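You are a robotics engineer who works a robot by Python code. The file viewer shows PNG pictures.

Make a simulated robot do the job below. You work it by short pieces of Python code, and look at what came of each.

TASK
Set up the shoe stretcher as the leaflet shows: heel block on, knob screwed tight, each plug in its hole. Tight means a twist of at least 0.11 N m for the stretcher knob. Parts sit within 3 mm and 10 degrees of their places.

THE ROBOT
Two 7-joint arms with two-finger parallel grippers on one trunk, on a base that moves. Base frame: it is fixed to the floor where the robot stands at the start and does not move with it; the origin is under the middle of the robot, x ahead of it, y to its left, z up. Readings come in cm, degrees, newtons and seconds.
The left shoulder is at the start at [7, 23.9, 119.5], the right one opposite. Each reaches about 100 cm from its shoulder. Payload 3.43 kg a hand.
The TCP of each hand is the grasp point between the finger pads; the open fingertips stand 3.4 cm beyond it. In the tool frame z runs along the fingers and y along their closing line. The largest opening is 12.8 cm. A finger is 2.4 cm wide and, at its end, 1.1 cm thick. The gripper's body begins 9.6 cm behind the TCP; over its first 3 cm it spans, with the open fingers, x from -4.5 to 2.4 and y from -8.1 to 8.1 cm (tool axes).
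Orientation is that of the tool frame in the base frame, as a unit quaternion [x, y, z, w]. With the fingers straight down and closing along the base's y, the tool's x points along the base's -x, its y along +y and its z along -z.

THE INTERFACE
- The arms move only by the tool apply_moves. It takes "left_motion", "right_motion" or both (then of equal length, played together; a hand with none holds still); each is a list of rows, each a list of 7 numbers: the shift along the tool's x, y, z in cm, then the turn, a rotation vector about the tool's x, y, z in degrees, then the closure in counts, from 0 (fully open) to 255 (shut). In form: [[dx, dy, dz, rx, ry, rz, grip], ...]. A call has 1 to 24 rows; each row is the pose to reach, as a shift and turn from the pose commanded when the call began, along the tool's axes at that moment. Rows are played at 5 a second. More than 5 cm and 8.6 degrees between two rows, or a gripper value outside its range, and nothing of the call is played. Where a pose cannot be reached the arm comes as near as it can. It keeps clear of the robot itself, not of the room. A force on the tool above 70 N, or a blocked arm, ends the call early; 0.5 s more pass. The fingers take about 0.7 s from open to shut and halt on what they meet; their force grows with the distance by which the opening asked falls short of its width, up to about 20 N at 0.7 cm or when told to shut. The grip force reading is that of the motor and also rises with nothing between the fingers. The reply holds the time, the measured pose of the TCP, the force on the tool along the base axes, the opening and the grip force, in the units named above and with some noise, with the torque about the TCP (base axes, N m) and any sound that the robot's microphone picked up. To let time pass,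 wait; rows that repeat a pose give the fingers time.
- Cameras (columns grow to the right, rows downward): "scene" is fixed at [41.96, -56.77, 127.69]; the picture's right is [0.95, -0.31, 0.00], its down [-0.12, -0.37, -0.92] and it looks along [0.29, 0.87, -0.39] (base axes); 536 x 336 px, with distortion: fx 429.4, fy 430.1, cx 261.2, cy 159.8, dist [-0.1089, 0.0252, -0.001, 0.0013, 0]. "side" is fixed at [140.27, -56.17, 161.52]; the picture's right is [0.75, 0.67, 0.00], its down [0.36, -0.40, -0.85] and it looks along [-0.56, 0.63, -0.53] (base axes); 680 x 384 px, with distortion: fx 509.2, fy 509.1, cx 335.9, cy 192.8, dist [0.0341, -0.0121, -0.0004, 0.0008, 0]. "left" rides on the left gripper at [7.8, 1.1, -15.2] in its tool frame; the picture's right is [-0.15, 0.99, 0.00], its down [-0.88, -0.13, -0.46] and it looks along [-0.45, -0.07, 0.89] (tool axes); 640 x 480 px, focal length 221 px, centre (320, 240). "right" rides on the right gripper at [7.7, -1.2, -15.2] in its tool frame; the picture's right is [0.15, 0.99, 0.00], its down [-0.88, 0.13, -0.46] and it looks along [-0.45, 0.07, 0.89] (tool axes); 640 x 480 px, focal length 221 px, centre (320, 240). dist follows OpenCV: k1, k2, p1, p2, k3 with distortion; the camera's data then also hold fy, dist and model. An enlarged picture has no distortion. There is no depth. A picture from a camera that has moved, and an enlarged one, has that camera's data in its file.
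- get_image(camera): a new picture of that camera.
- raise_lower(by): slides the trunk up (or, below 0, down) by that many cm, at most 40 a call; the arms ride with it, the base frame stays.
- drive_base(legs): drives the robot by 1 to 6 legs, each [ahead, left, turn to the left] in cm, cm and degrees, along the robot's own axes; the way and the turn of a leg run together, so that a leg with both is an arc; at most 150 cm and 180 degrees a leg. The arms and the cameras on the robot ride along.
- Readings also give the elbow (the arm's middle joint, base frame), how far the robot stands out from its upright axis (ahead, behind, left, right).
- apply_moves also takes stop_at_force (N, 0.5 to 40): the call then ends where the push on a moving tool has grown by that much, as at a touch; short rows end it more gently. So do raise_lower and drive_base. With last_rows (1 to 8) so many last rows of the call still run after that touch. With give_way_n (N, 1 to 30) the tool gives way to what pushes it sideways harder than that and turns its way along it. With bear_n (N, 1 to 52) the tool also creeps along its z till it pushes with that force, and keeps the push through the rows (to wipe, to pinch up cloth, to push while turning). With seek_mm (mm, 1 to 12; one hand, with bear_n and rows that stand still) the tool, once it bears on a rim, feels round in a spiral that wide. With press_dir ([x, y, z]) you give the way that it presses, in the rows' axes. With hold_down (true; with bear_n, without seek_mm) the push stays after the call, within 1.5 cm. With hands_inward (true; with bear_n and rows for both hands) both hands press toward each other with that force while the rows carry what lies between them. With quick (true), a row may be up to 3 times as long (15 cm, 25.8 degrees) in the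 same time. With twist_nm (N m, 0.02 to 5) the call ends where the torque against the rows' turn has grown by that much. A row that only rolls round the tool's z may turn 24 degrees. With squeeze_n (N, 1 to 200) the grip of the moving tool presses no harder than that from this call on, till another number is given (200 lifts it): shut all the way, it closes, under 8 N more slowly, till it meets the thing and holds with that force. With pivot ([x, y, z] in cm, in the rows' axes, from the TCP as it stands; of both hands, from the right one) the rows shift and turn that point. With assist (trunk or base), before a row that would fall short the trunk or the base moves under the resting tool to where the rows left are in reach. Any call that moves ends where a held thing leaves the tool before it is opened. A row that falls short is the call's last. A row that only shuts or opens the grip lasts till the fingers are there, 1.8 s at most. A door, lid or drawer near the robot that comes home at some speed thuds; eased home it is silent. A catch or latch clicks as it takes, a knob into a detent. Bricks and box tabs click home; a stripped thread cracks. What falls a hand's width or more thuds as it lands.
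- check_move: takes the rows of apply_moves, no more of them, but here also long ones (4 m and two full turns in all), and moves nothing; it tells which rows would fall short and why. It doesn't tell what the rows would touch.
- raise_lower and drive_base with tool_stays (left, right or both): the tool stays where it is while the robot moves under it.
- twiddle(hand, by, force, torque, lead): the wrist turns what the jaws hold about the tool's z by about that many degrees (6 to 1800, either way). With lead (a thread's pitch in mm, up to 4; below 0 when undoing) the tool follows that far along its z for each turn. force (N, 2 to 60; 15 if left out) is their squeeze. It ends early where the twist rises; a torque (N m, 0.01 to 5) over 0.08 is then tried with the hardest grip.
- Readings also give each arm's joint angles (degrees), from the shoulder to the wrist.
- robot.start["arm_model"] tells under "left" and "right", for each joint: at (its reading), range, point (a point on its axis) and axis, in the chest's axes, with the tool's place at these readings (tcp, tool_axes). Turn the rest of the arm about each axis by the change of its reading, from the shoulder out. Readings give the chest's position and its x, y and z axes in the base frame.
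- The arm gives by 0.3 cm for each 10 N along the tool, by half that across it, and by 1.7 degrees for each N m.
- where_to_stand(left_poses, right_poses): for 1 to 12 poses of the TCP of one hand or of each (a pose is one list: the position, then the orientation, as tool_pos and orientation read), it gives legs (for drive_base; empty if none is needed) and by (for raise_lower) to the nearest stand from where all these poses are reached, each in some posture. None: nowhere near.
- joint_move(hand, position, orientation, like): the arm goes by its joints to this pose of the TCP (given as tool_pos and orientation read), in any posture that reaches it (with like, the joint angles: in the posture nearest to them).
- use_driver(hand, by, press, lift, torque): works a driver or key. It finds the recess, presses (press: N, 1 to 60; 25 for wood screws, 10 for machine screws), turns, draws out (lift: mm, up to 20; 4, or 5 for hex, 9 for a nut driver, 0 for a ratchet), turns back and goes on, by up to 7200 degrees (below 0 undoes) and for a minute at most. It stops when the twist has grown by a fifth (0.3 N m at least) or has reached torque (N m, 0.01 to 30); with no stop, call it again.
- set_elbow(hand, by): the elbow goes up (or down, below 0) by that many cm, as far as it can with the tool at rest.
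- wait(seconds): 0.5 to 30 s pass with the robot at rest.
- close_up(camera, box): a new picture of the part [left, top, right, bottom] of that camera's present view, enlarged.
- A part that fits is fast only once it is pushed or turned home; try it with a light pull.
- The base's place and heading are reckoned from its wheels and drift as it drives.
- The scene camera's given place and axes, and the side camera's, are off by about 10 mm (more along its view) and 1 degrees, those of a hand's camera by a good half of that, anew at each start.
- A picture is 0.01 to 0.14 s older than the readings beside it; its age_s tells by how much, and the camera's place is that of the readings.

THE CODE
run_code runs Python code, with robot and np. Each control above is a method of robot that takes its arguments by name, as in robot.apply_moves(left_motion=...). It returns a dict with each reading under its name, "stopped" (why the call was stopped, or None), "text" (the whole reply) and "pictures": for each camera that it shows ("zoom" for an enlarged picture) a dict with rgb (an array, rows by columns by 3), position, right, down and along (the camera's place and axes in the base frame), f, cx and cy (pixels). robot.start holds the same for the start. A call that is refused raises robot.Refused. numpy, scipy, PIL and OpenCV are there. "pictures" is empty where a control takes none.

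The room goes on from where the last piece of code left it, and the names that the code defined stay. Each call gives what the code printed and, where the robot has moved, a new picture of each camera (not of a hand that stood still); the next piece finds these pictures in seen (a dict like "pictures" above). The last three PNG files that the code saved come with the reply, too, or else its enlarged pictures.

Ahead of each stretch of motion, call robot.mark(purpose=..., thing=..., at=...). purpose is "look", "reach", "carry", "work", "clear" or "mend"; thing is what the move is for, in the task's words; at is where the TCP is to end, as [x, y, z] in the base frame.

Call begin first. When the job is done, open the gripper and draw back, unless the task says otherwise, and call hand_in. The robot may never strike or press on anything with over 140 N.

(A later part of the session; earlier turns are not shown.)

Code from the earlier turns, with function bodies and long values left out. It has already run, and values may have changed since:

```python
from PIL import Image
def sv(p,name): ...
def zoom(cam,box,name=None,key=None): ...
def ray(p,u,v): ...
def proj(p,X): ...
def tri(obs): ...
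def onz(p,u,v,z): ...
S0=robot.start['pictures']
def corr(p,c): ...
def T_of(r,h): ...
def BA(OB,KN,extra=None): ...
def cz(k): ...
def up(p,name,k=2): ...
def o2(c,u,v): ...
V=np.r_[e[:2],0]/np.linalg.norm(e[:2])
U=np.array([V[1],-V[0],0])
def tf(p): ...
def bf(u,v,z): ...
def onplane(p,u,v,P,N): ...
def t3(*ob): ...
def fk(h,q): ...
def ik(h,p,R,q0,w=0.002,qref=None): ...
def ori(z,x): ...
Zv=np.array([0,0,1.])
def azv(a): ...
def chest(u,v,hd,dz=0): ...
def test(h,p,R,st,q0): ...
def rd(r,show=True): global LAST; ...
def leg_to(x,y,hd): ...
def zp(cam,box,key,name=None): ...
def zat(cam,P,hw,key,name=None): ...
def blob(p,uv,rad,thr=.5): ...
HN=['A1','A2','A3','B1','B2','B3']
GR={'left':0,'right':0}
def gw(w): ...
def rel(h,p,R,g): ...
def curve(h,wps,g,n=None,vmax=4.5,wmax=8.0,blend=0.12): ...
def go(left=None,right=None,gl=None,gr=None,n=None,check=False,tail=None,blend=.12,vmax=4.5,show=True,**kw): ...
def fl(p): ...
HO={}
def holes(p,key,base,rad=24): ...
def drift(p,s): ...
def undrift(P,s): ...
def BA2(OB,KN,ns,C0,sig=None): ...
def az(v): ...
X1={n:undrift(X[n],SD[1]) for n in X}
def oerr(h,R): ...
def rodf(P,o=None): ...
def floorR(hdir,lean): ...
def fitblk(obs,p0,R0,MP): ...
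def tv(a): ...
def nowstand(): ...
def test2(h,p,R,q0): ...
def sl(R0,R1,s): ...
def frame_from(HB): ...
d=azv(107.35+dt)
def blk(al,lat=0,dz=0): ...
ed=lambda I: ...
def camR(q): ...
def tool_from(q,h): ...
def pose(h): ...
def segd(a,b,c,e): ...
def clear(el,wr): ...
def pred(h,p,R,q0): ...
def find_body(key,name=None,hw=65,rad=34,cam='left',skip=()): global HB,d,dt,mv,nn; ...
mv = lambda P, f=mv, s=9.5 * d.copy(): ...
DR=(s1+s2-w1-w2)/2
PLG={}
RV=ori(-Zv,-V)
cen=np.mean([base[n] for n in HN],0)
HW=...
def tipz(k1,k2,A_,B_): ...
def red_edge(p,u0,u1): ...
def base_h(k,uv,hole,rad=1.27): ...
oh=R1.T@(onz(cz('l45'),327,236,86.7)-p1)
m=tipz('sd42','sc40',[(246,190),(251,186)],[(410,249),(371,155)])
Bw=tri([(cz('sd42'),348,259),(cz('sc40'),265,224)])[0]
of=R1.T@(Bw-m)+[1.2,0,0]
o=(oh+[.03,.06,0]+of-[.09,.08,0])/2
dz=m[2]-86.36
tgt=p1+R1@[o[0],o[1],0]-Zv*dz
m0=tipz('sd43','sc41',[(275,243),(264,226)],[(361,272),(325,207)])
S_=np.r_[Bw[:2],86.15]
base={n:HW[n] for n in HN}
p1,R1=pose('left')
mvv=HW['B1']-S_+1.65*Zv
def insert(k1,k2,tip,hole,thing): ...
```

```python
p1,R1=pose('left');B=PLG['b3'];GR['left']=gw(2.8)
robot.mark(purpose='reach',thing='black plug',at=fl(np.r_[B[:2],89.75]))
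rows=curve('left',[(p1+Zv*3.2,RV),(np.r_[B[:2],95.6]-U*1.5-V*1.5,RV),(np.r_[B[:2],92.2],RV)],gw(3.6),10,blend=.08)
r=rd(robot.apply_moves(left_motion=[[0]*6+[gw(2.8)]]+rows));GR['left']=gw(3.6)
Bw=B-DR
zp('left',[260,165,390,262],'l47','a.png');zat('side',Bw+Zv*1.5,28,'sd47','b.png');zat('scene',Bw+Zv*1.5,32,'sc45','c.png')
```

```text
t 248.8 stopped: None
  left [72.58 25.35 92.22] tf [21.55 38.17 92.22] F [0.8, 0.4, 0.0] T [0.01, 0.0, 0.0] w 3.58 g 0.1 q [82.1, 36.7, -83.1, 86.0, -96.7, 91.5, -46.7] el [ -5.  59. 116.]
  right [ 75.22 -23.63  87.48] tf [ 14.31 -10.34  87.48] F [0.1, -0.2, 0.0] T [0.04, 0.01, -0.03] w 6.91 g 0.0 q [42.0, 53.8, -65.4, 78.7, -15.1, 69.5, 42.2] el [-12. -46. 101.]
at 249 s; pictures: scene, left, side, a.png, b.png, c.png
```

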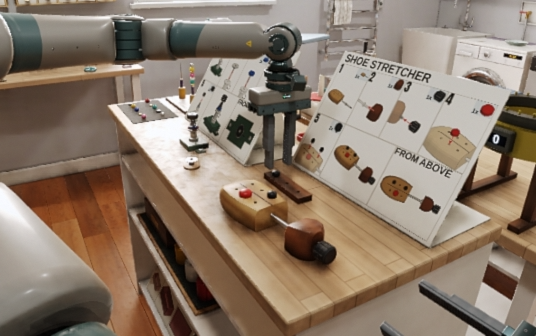

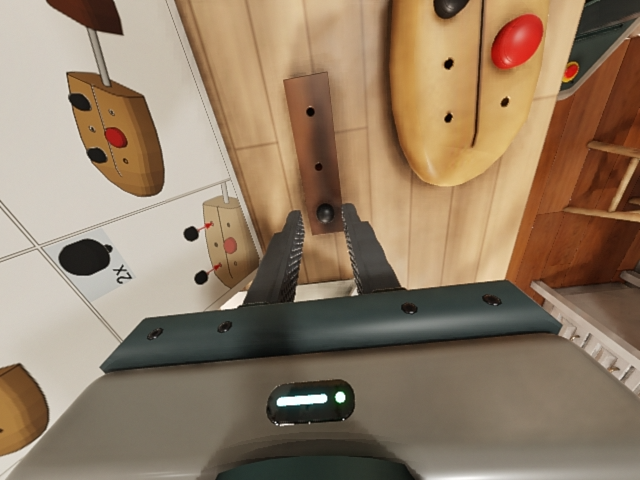

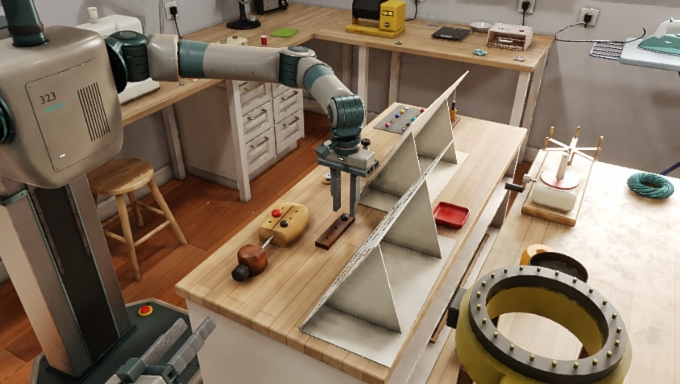

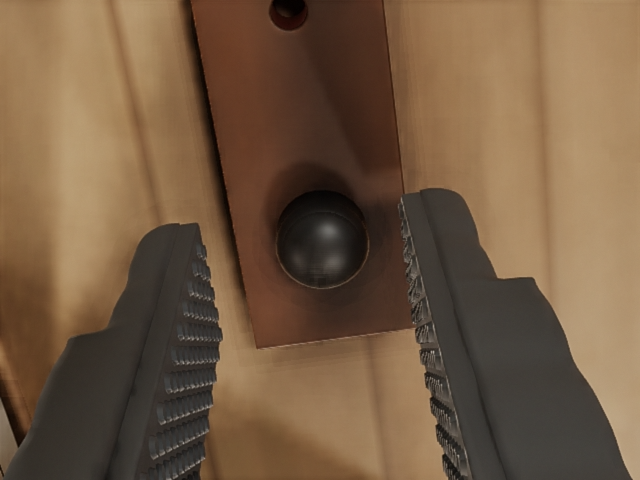

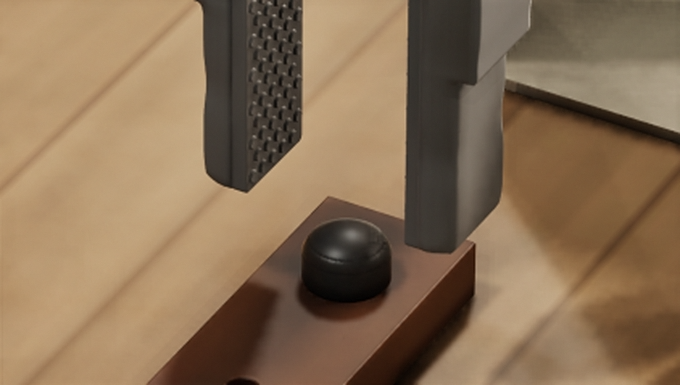

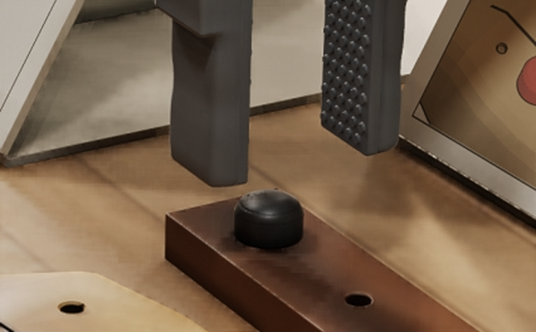

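```python
p1,R1=pose('left')
oh=R1.T@(onz(cz('l47'),322,239,86.7)-p1)
m=tipz('sd47','sc45',[(247,192),(247,182)],[(405,245),(365,154)]);Bw=tri([(cz('sd47'),346.5,260),(cz('sc45'),269,219)])[0]
of=R1.T@(Bw-m)+[1.2,0,0];print(oh,of,m[2])
o=(oh+[.03,.06,0]+of-[.09,.08,0])/2;dz=m[2]-86.36
tgt=p1+R1@[o[0],o[1],0]-Zv*dz
r=go(left=[(p1+R1@[o[0],o[1],0]-Zv*dz*.45,R1),(tgt,R1)],gl=gw(3.3),n=4,tail={'left':[255]})
zp('left',[270,185,370,260],'l48','a.png');zat('side',Bw+Zv*.5,28,'sd48','b.png');zat('scene',Bw+Zv*.5,32,'sc46','c.png')
```

```text
[-0.288  0.185  5.479] [-0.19   0.259  2.024] 88.64072554846675
t 250.5 stopped: None
  left [72.27 25.74 89.92] tf [21.33 38.62 89.92] F [0.4, 0.0, -0.6] T [-0.04, 0.0, 0.0] w 1.78 g 20.4 q [80.2, 37.1, -83.7, 85.9, -98.0, 89.7, -47.1] el [ -6.  59. 114.]
  right [ 75.22 -23.62  87.48] tf [ 14.31 -10.33  87.48] F [0.4, 0.5, 0.4] T [0.0, 0.01, -0.01] w 6.91 g 0.1 q [42.0, 53.8, -65.4, 78.7, -15.1, 69.5, 42.2] el [-12. -46. 101.]
at 251 s; pictures: scene, left, side, a.png, b.png, c.png
```

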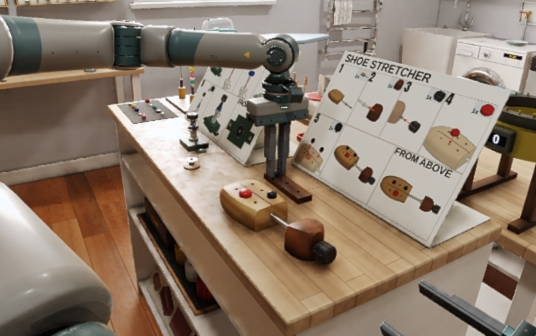

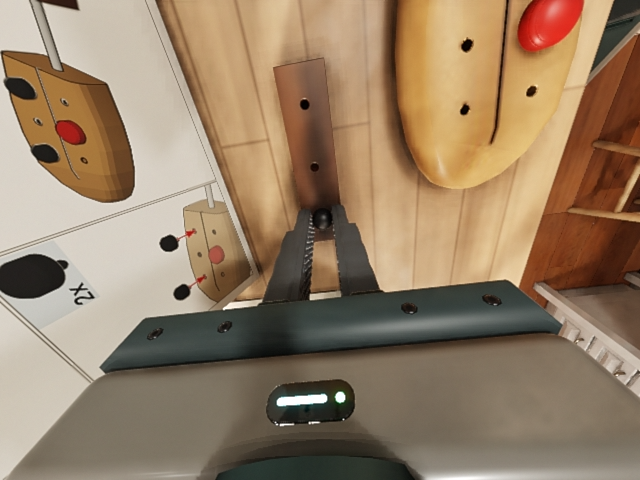

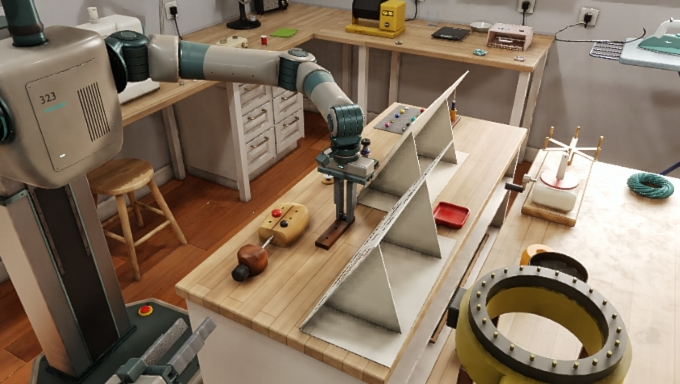

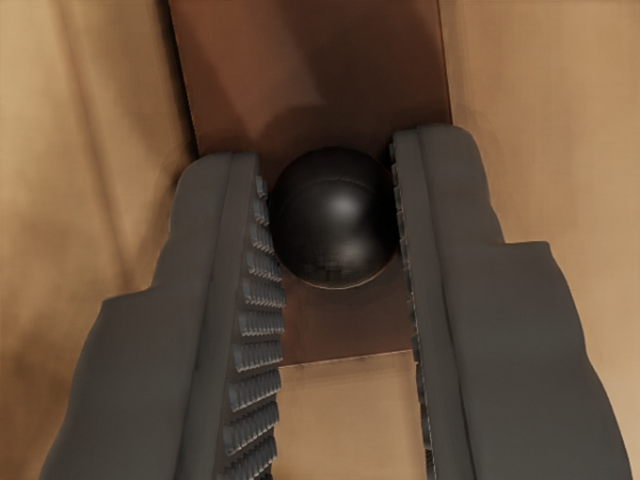

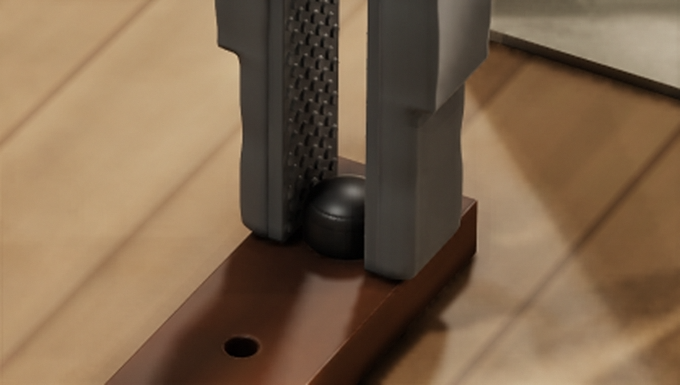

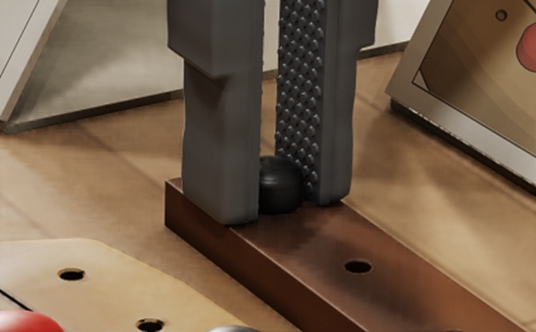

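```python
S_=np.r_[Bw[:2],86.15]
p1,R1=pose('left');mvv=HW['B3']-S_+1.65*Zv+[.08,-.03,0]
robot.mark(purpose='carry',thing='black plug',at=fl(p1+mvv-1.65*Zv))
r=go(left=[(p1+Zv*5.6,R1),(p1+np.r_[mvv[:2]*.85,5.8],R1),(p1+mvv,R1)],n=11,vmax=2.5,blend=.1)
zat('side',HW['B3']+Zv,26,'sd49','a.png');zat('scene',HW['B3']+Zv,28,'sc47','b.png')
print(proj(cz('sd49'),HW['B3']),proj(cz('sc47'),HW['B3']))
```

```text
t 253.2 stopped: None
  left [63.99 17.04 94.93] tf [11.47 31.75 94.93] F [-0.2, 0.3, -0.1] T [0.01, -0.01, 0.03] w 1.78 g 20.2 q [83.5, 39.4, -82.9, 109.0, -93.9, 94.2, -26.4] el [ -7.  60. 116.]
  right [ 75.23 -23.64  87.48] tf [ 14.32 -10.35  87.48] F [0.0, 1.4, 0.3] T [0.0, 0.01, 0.02] w 6.91 g 0.2 q [42.1, 53.9, -65.4, 79.0, -15.0, 69.4, 42.4] el [-12. -46. 100.]
[355.048 245.502] [271.333 212.453]
at 253 s; pictures: scene, left, side, a.png, b.png
```

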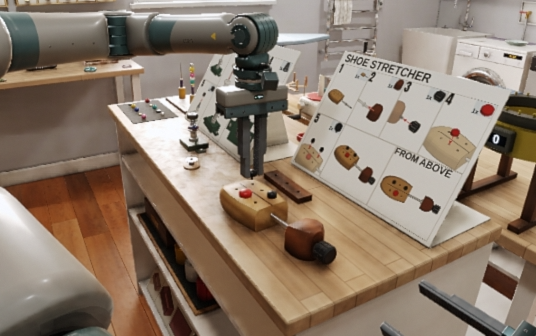

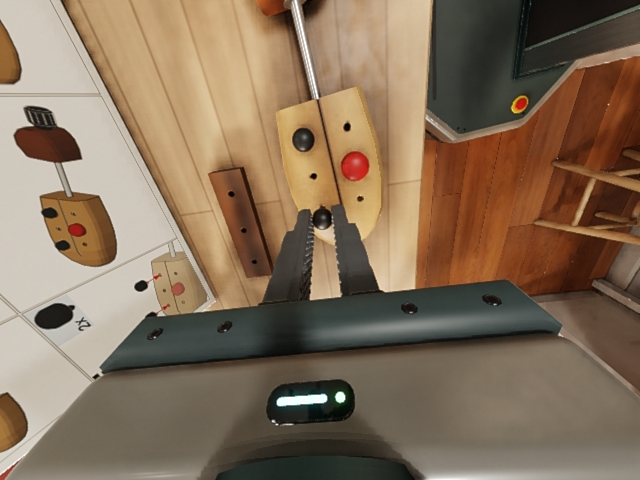

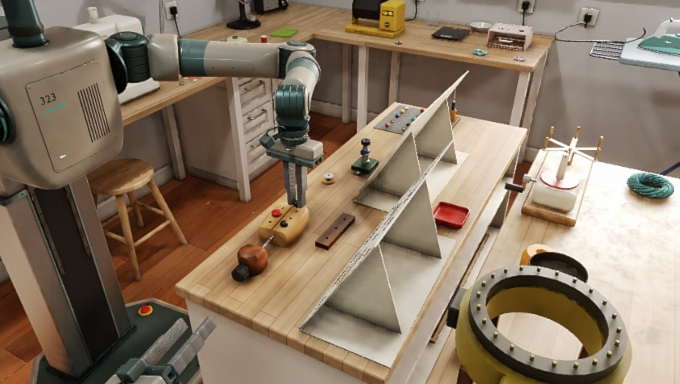

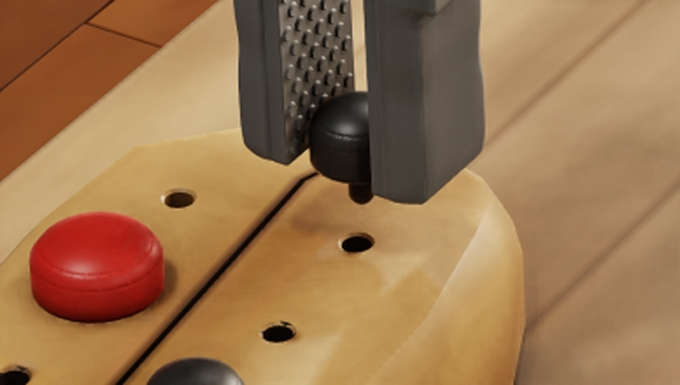

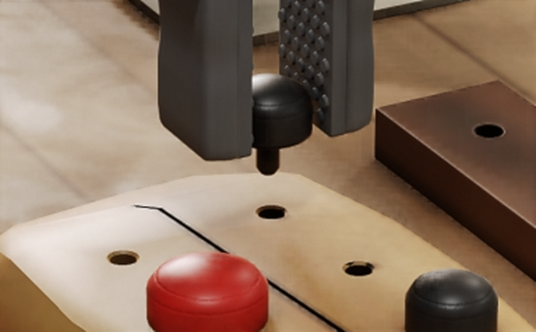

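```python
insert('sd49','sc47',[(361,198.5),(268,169.5)],[(357,243.5),(271.5,212)],'black plug')
zat('side',HW['B3']+Zv,26,'sd50','a.png');zat('scene',HW['B3']+Zv,28,'sc48','b.png')
```

```text
[ 0.021 -0.194 -0.93 ] [0.02, 0.02] [0.02, 0.02]
t 256.6 stopped: stopped in row 15 (left hand): the force on the tool changed by as much as was asked; the commanded pose now lies on the row's line, as far along as the tool got
  left [64.05 16.7  92.97] tf [11.46 31.41 92.97] F [0.1, 0.0, 0.2] T [-0.01, 0.03, 0.02] w 1.78 g 19.6 q [81.9, 39.0, -83.5, 108.8, -95.5, 93.2, -26.2] el [ -7.  60. 115.]
  right [ 75.24 -23.62  87.46] tf [ 14.33 -10.34  87.46] F [0.3, -0.5, -0.3] T [-0.04, 0.02, 0.0] w 6.91 g 0.1 q [42.1, 53.9, -65.4, 78.9, -15.1, 69.4, 42.4] el [-12. -46. 100.]
[]
[-0.039 -0.344 -1.767]
at 257 s; pictures: scene, left, side, a.png, b.png
```

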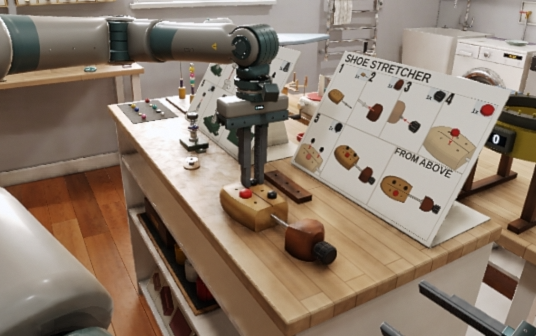

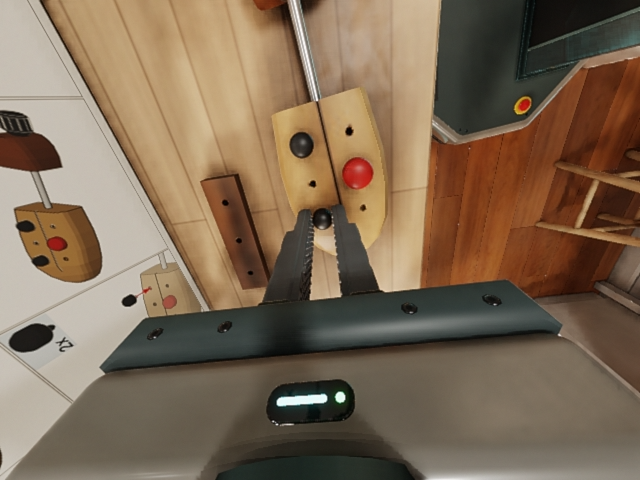

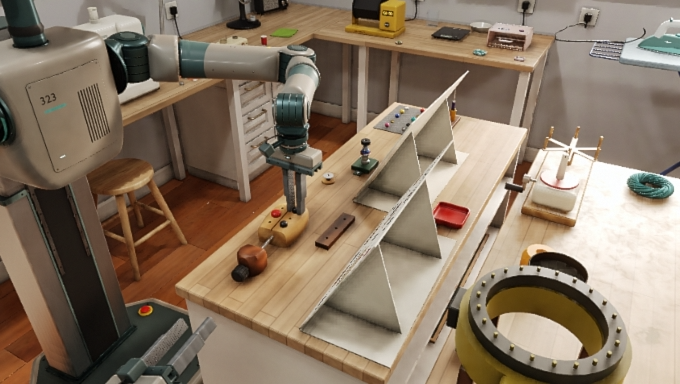

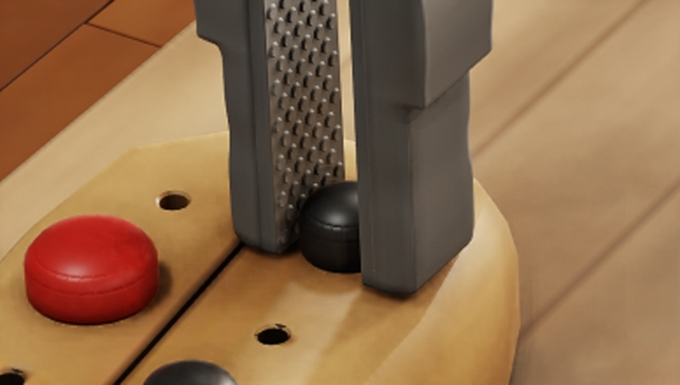

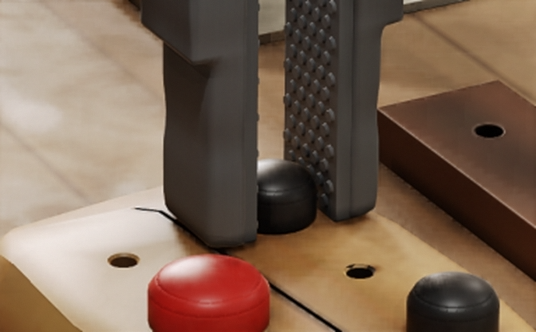

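```python
p1,R1=pose('left');end=p1+Zv*15-U*3+V*2
robot.mark(purpose='clear',thing='shoe stretcher',at=fl(end))
rows=curve('left',[(p1+Zv*5,R1),(end,R1)],0,8,blend=.08)
for i,w in enumerate(rows): w[6]=gw(np.interp(i,[0,2,7],[2.8,2.8,12.8]))
r=rd(robot.apply_moves(left_motion=[[0]*6+[gw(2.8)]]+rows));GR['left']=0
print([l for l in r['text'].split('\n') if 'heard' in l])
zp('scene',[210,168,350,272],'sc49','a.png');zp('side',[222,195,322,287],'sd51','b.png');zp('left',[205,20,405,220],'l49','c.png')
```

```text
t 259.1 stopped: None
  left [ 60.65  18.07 107.97] tf [  8.41  33.43 107.97] F [-0.5, 0.3, -0.6] T [0.02, 0.01, -0.01] w 12.8 g 0.1 q [97.5, 42.4, -80.6, 112.1, -79.4, 101.1, -24.3] el [ -8.  62. 125.]
  right [ 75.23 -23.63  87.49] tf [ 14.32 -10.34  87.49] F [-0.4, 0.0, -0.9] T [-0.01, 0.0, -0.03] w 6.91 g 0.0 q [42.2, 54.0, -65.4, 79.1, -15.0, 69.3, 42.6] el [-12. -46. 100.]
[]
at 259 s; pictures: scene, left, side, a.png, b.png, c.png
```

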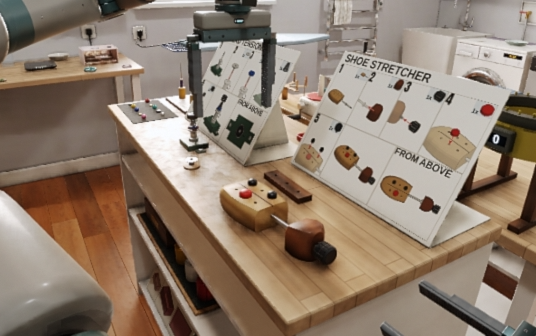

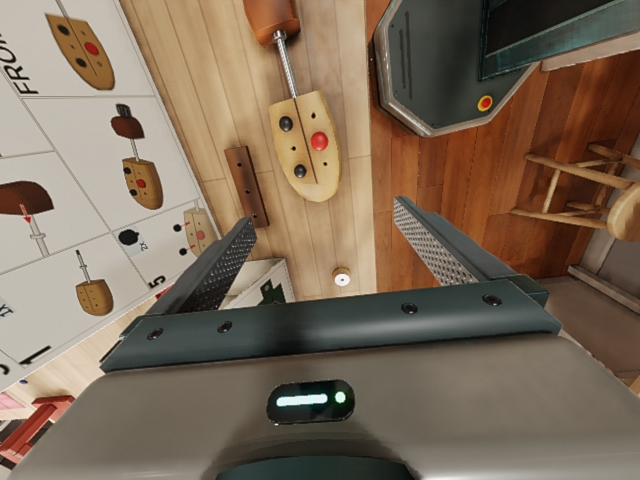

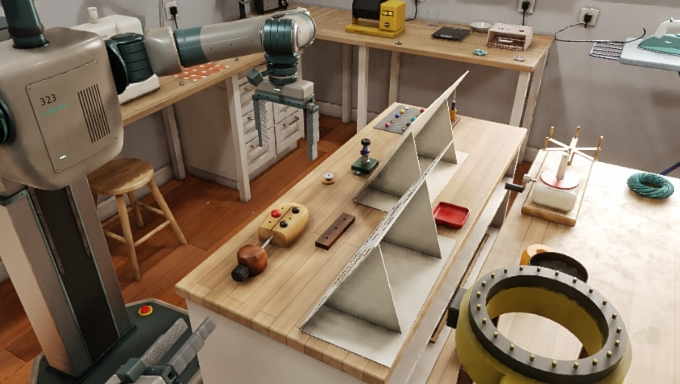

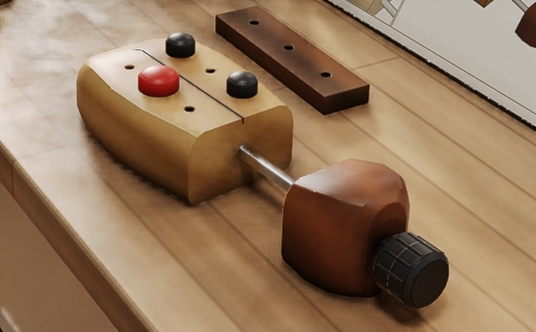

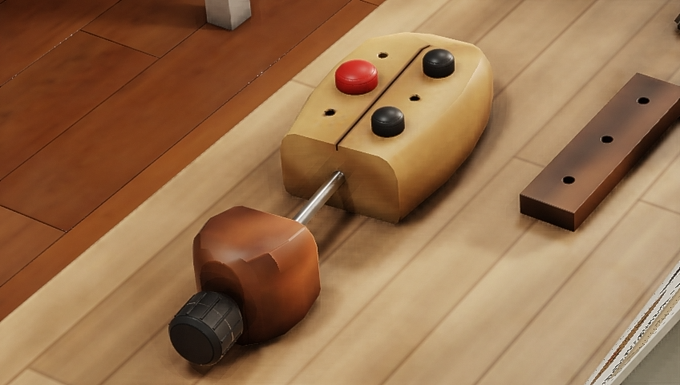

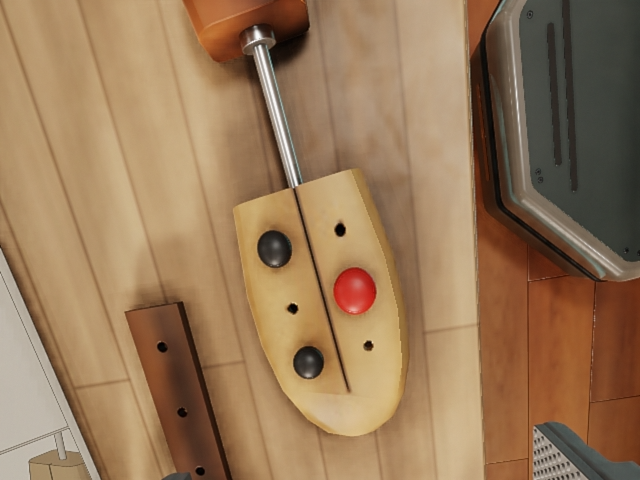

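```python
CO=mv(X1['collar']);CO[2]=87.32
p=zat('left',CO,50,'l50','a.png')
g=robot.get_image(camera='side')['pictures']['side']
Image.fromarray(np.vstack([np.asarray(S0['side']['rgb']),np.asarray(g['rgb'])]).astype(np.uint8)).save('b.png')
kb=tri([(cz('sc49'),429,282),(cz('sd51'),190,340)])[0];rt=tri([(cz('sc49'),241,150),(cz('sd51'),340,177)])[0]
print('rod root to knob back',np.linalg.norm(kb-rt),'expected',np.linalg.norm(X1['root']-X1['collar'])+.3+5.05+3.2,kb[2],rt[2])
```

```text
rod root to knob back 15.468624858388502 expected 15.43688953764445 87.53800175060347 87.2785969360995
at 259 s; pictures: a.png, b.png
```

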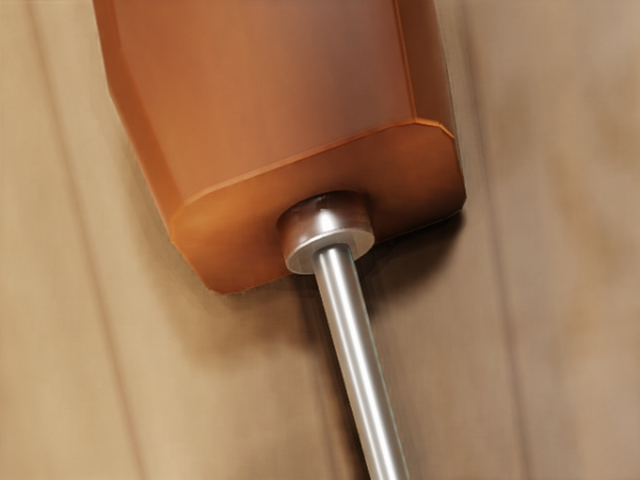

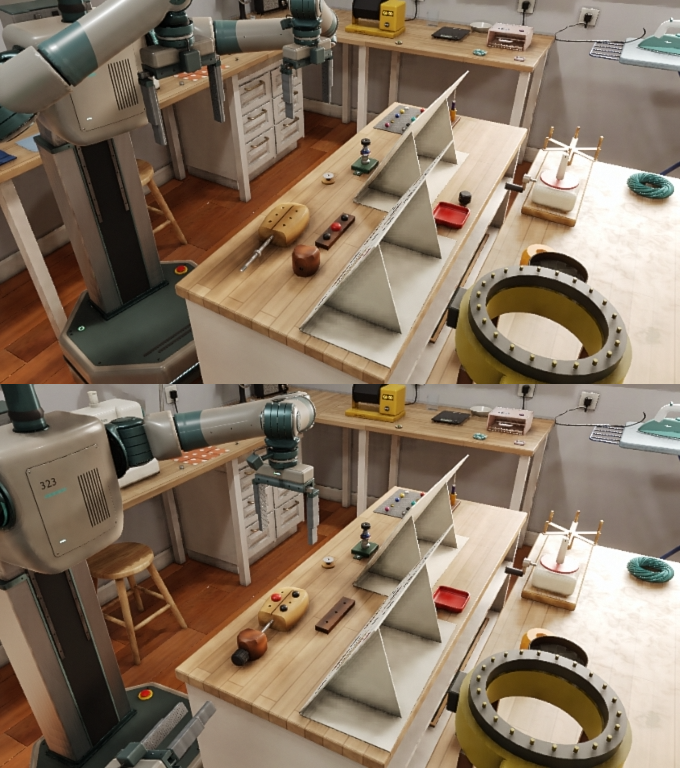

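```python
Bc=rt-(6.9+2.8)*d+Zv*1.2
zat('scene',Bc,34,'sc50','a.png');zat('side',Bc,34,'sd52','b.png')
p=cz('l50');c0=onz(p,330,254,87.35);print(rodf(c0,CO))
for nm,a,b in[('bottom',(218,293),(460,212)),('top',(200,195),(415,120))]:
    A_=rodf(onplane(p,*a,c0-.6*d,d),c0);B_=rodf(onplane(p,*b,c0-.6*d,d),c0);print(nm,A_,B_,np.degrees(np.arctan2(B_[2]-A_[2],A_[1]-B_[1])))
```

```text
[ 0.202 -0.015  0.03 ]
bottom [-0.6    2.621 -1.974] [-0.6   -2.646 -2.263] -3.140666913719294
top [-0.6    1.785  2.614] [-0.6   -2.251  2.46 ] -2.185151545648649
at 259 s; pictures: a.png, b.png
```

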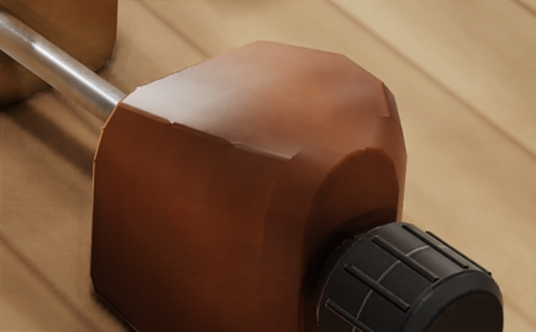

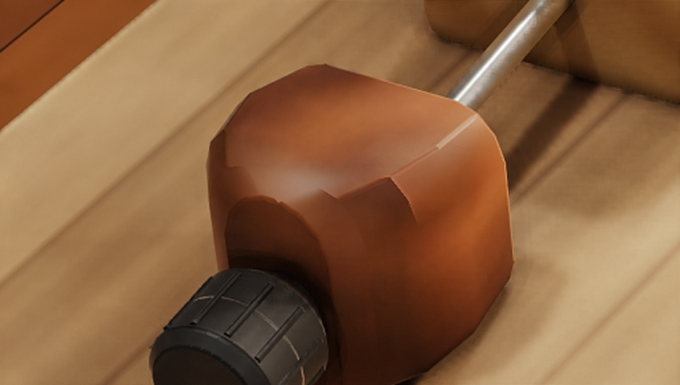

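```python
Q={}
for nm,a,b in[('2n',(171,123),(247,96)),('3n',(233,145),(222,130)),('4n',(292,159),(226,167)),('4f',(390,116),(336,197)),('3f',(383,83),(389,177)),('2f',(343,55),(438,147))]:
    P,e=tri([(cz('sc50'),*a),(cz('sd52'),*b)]);Q[nm]=rodf(P,rt);print(nm,Q[nm],e)
for k in '234': v=Q[k+'f']-Q[k+'n'];print(k,np.degrees(np.arctan2(v[2],v[1])),v)
holes(zat('side',cen,36,'sd53'),'sd53',HW,20);holes(zat('scene',cen,40,'sc51'),'sc51',HW,18)
for n in('A1','A3','B2'):
    if n in HO['sd53'] and n in HO['sc51']: print(n,tri([(cz('sd53'),*HO['sd53'][n]),(cz('sc51'),*HO['sc51'][n])])[0])
```

```text
2n [-9.304 -2.524  3.023] [0.01, 0.01]
3n [-10.828  -2.202   3.233] [0.03, 0.03]
4n [-11.821  -1.485   3.164] [0.04, 0.04]
4f [-11.784   1.27    3.159] [0.04, 0.04]
3f [-10.792   2.008   3.188] [0.05, 0.05]
2f [-9.253  2.319  2.976] [0.04, 0.04]
2 -0.5560225275981865 [ 0.051  4.843 -0.047]
3 -0.6124018748529589 [ 0.036  4.21  -0.045]
4 -0.10398496661765079 [ 0.037  2.755 -0.005]
sd53 A1 [213.1 248. ] [-0.03 -0.06  0.  ]
sd53 A3 [332.3 119. ] [-0.03 -0.06  0.  ]
sd53 B2 [403.9 215.4] [-0.04 -0.06  0.  ]
sc51 A1 [283.3 235.7] [-0.01 -0.15  0.  ]
sc51 A3 [157.6 148.2] [-0.02 -0.15  0.  ]
sc51 B2 [327.2 155.5] [-0.01 -0.13  0.  ]
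A1 [62.494  8.356 89.49 ]
A3 [60.557 14.454 89.459]
B2 [65.163 12.567 89.458]
at 259 s; pictures: 502_zoom.png, 504_zoom.png
```

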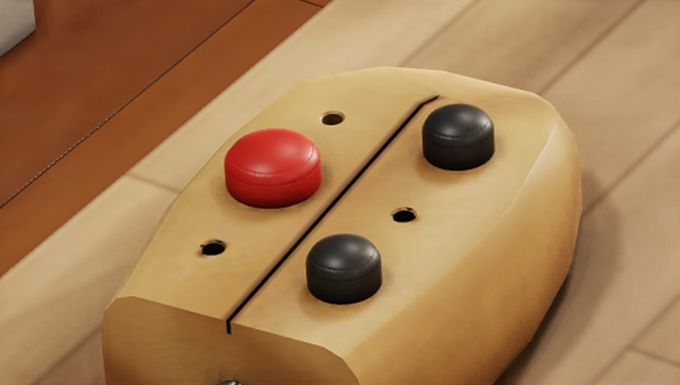

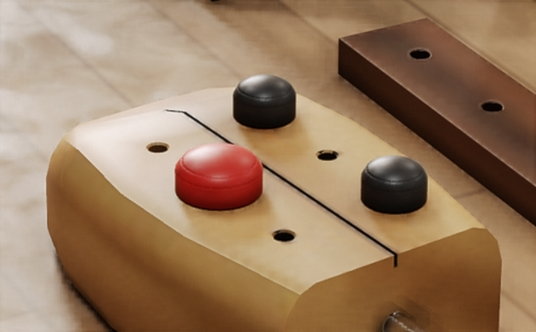

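Request:
hand_in()

```text
Handed in.
```

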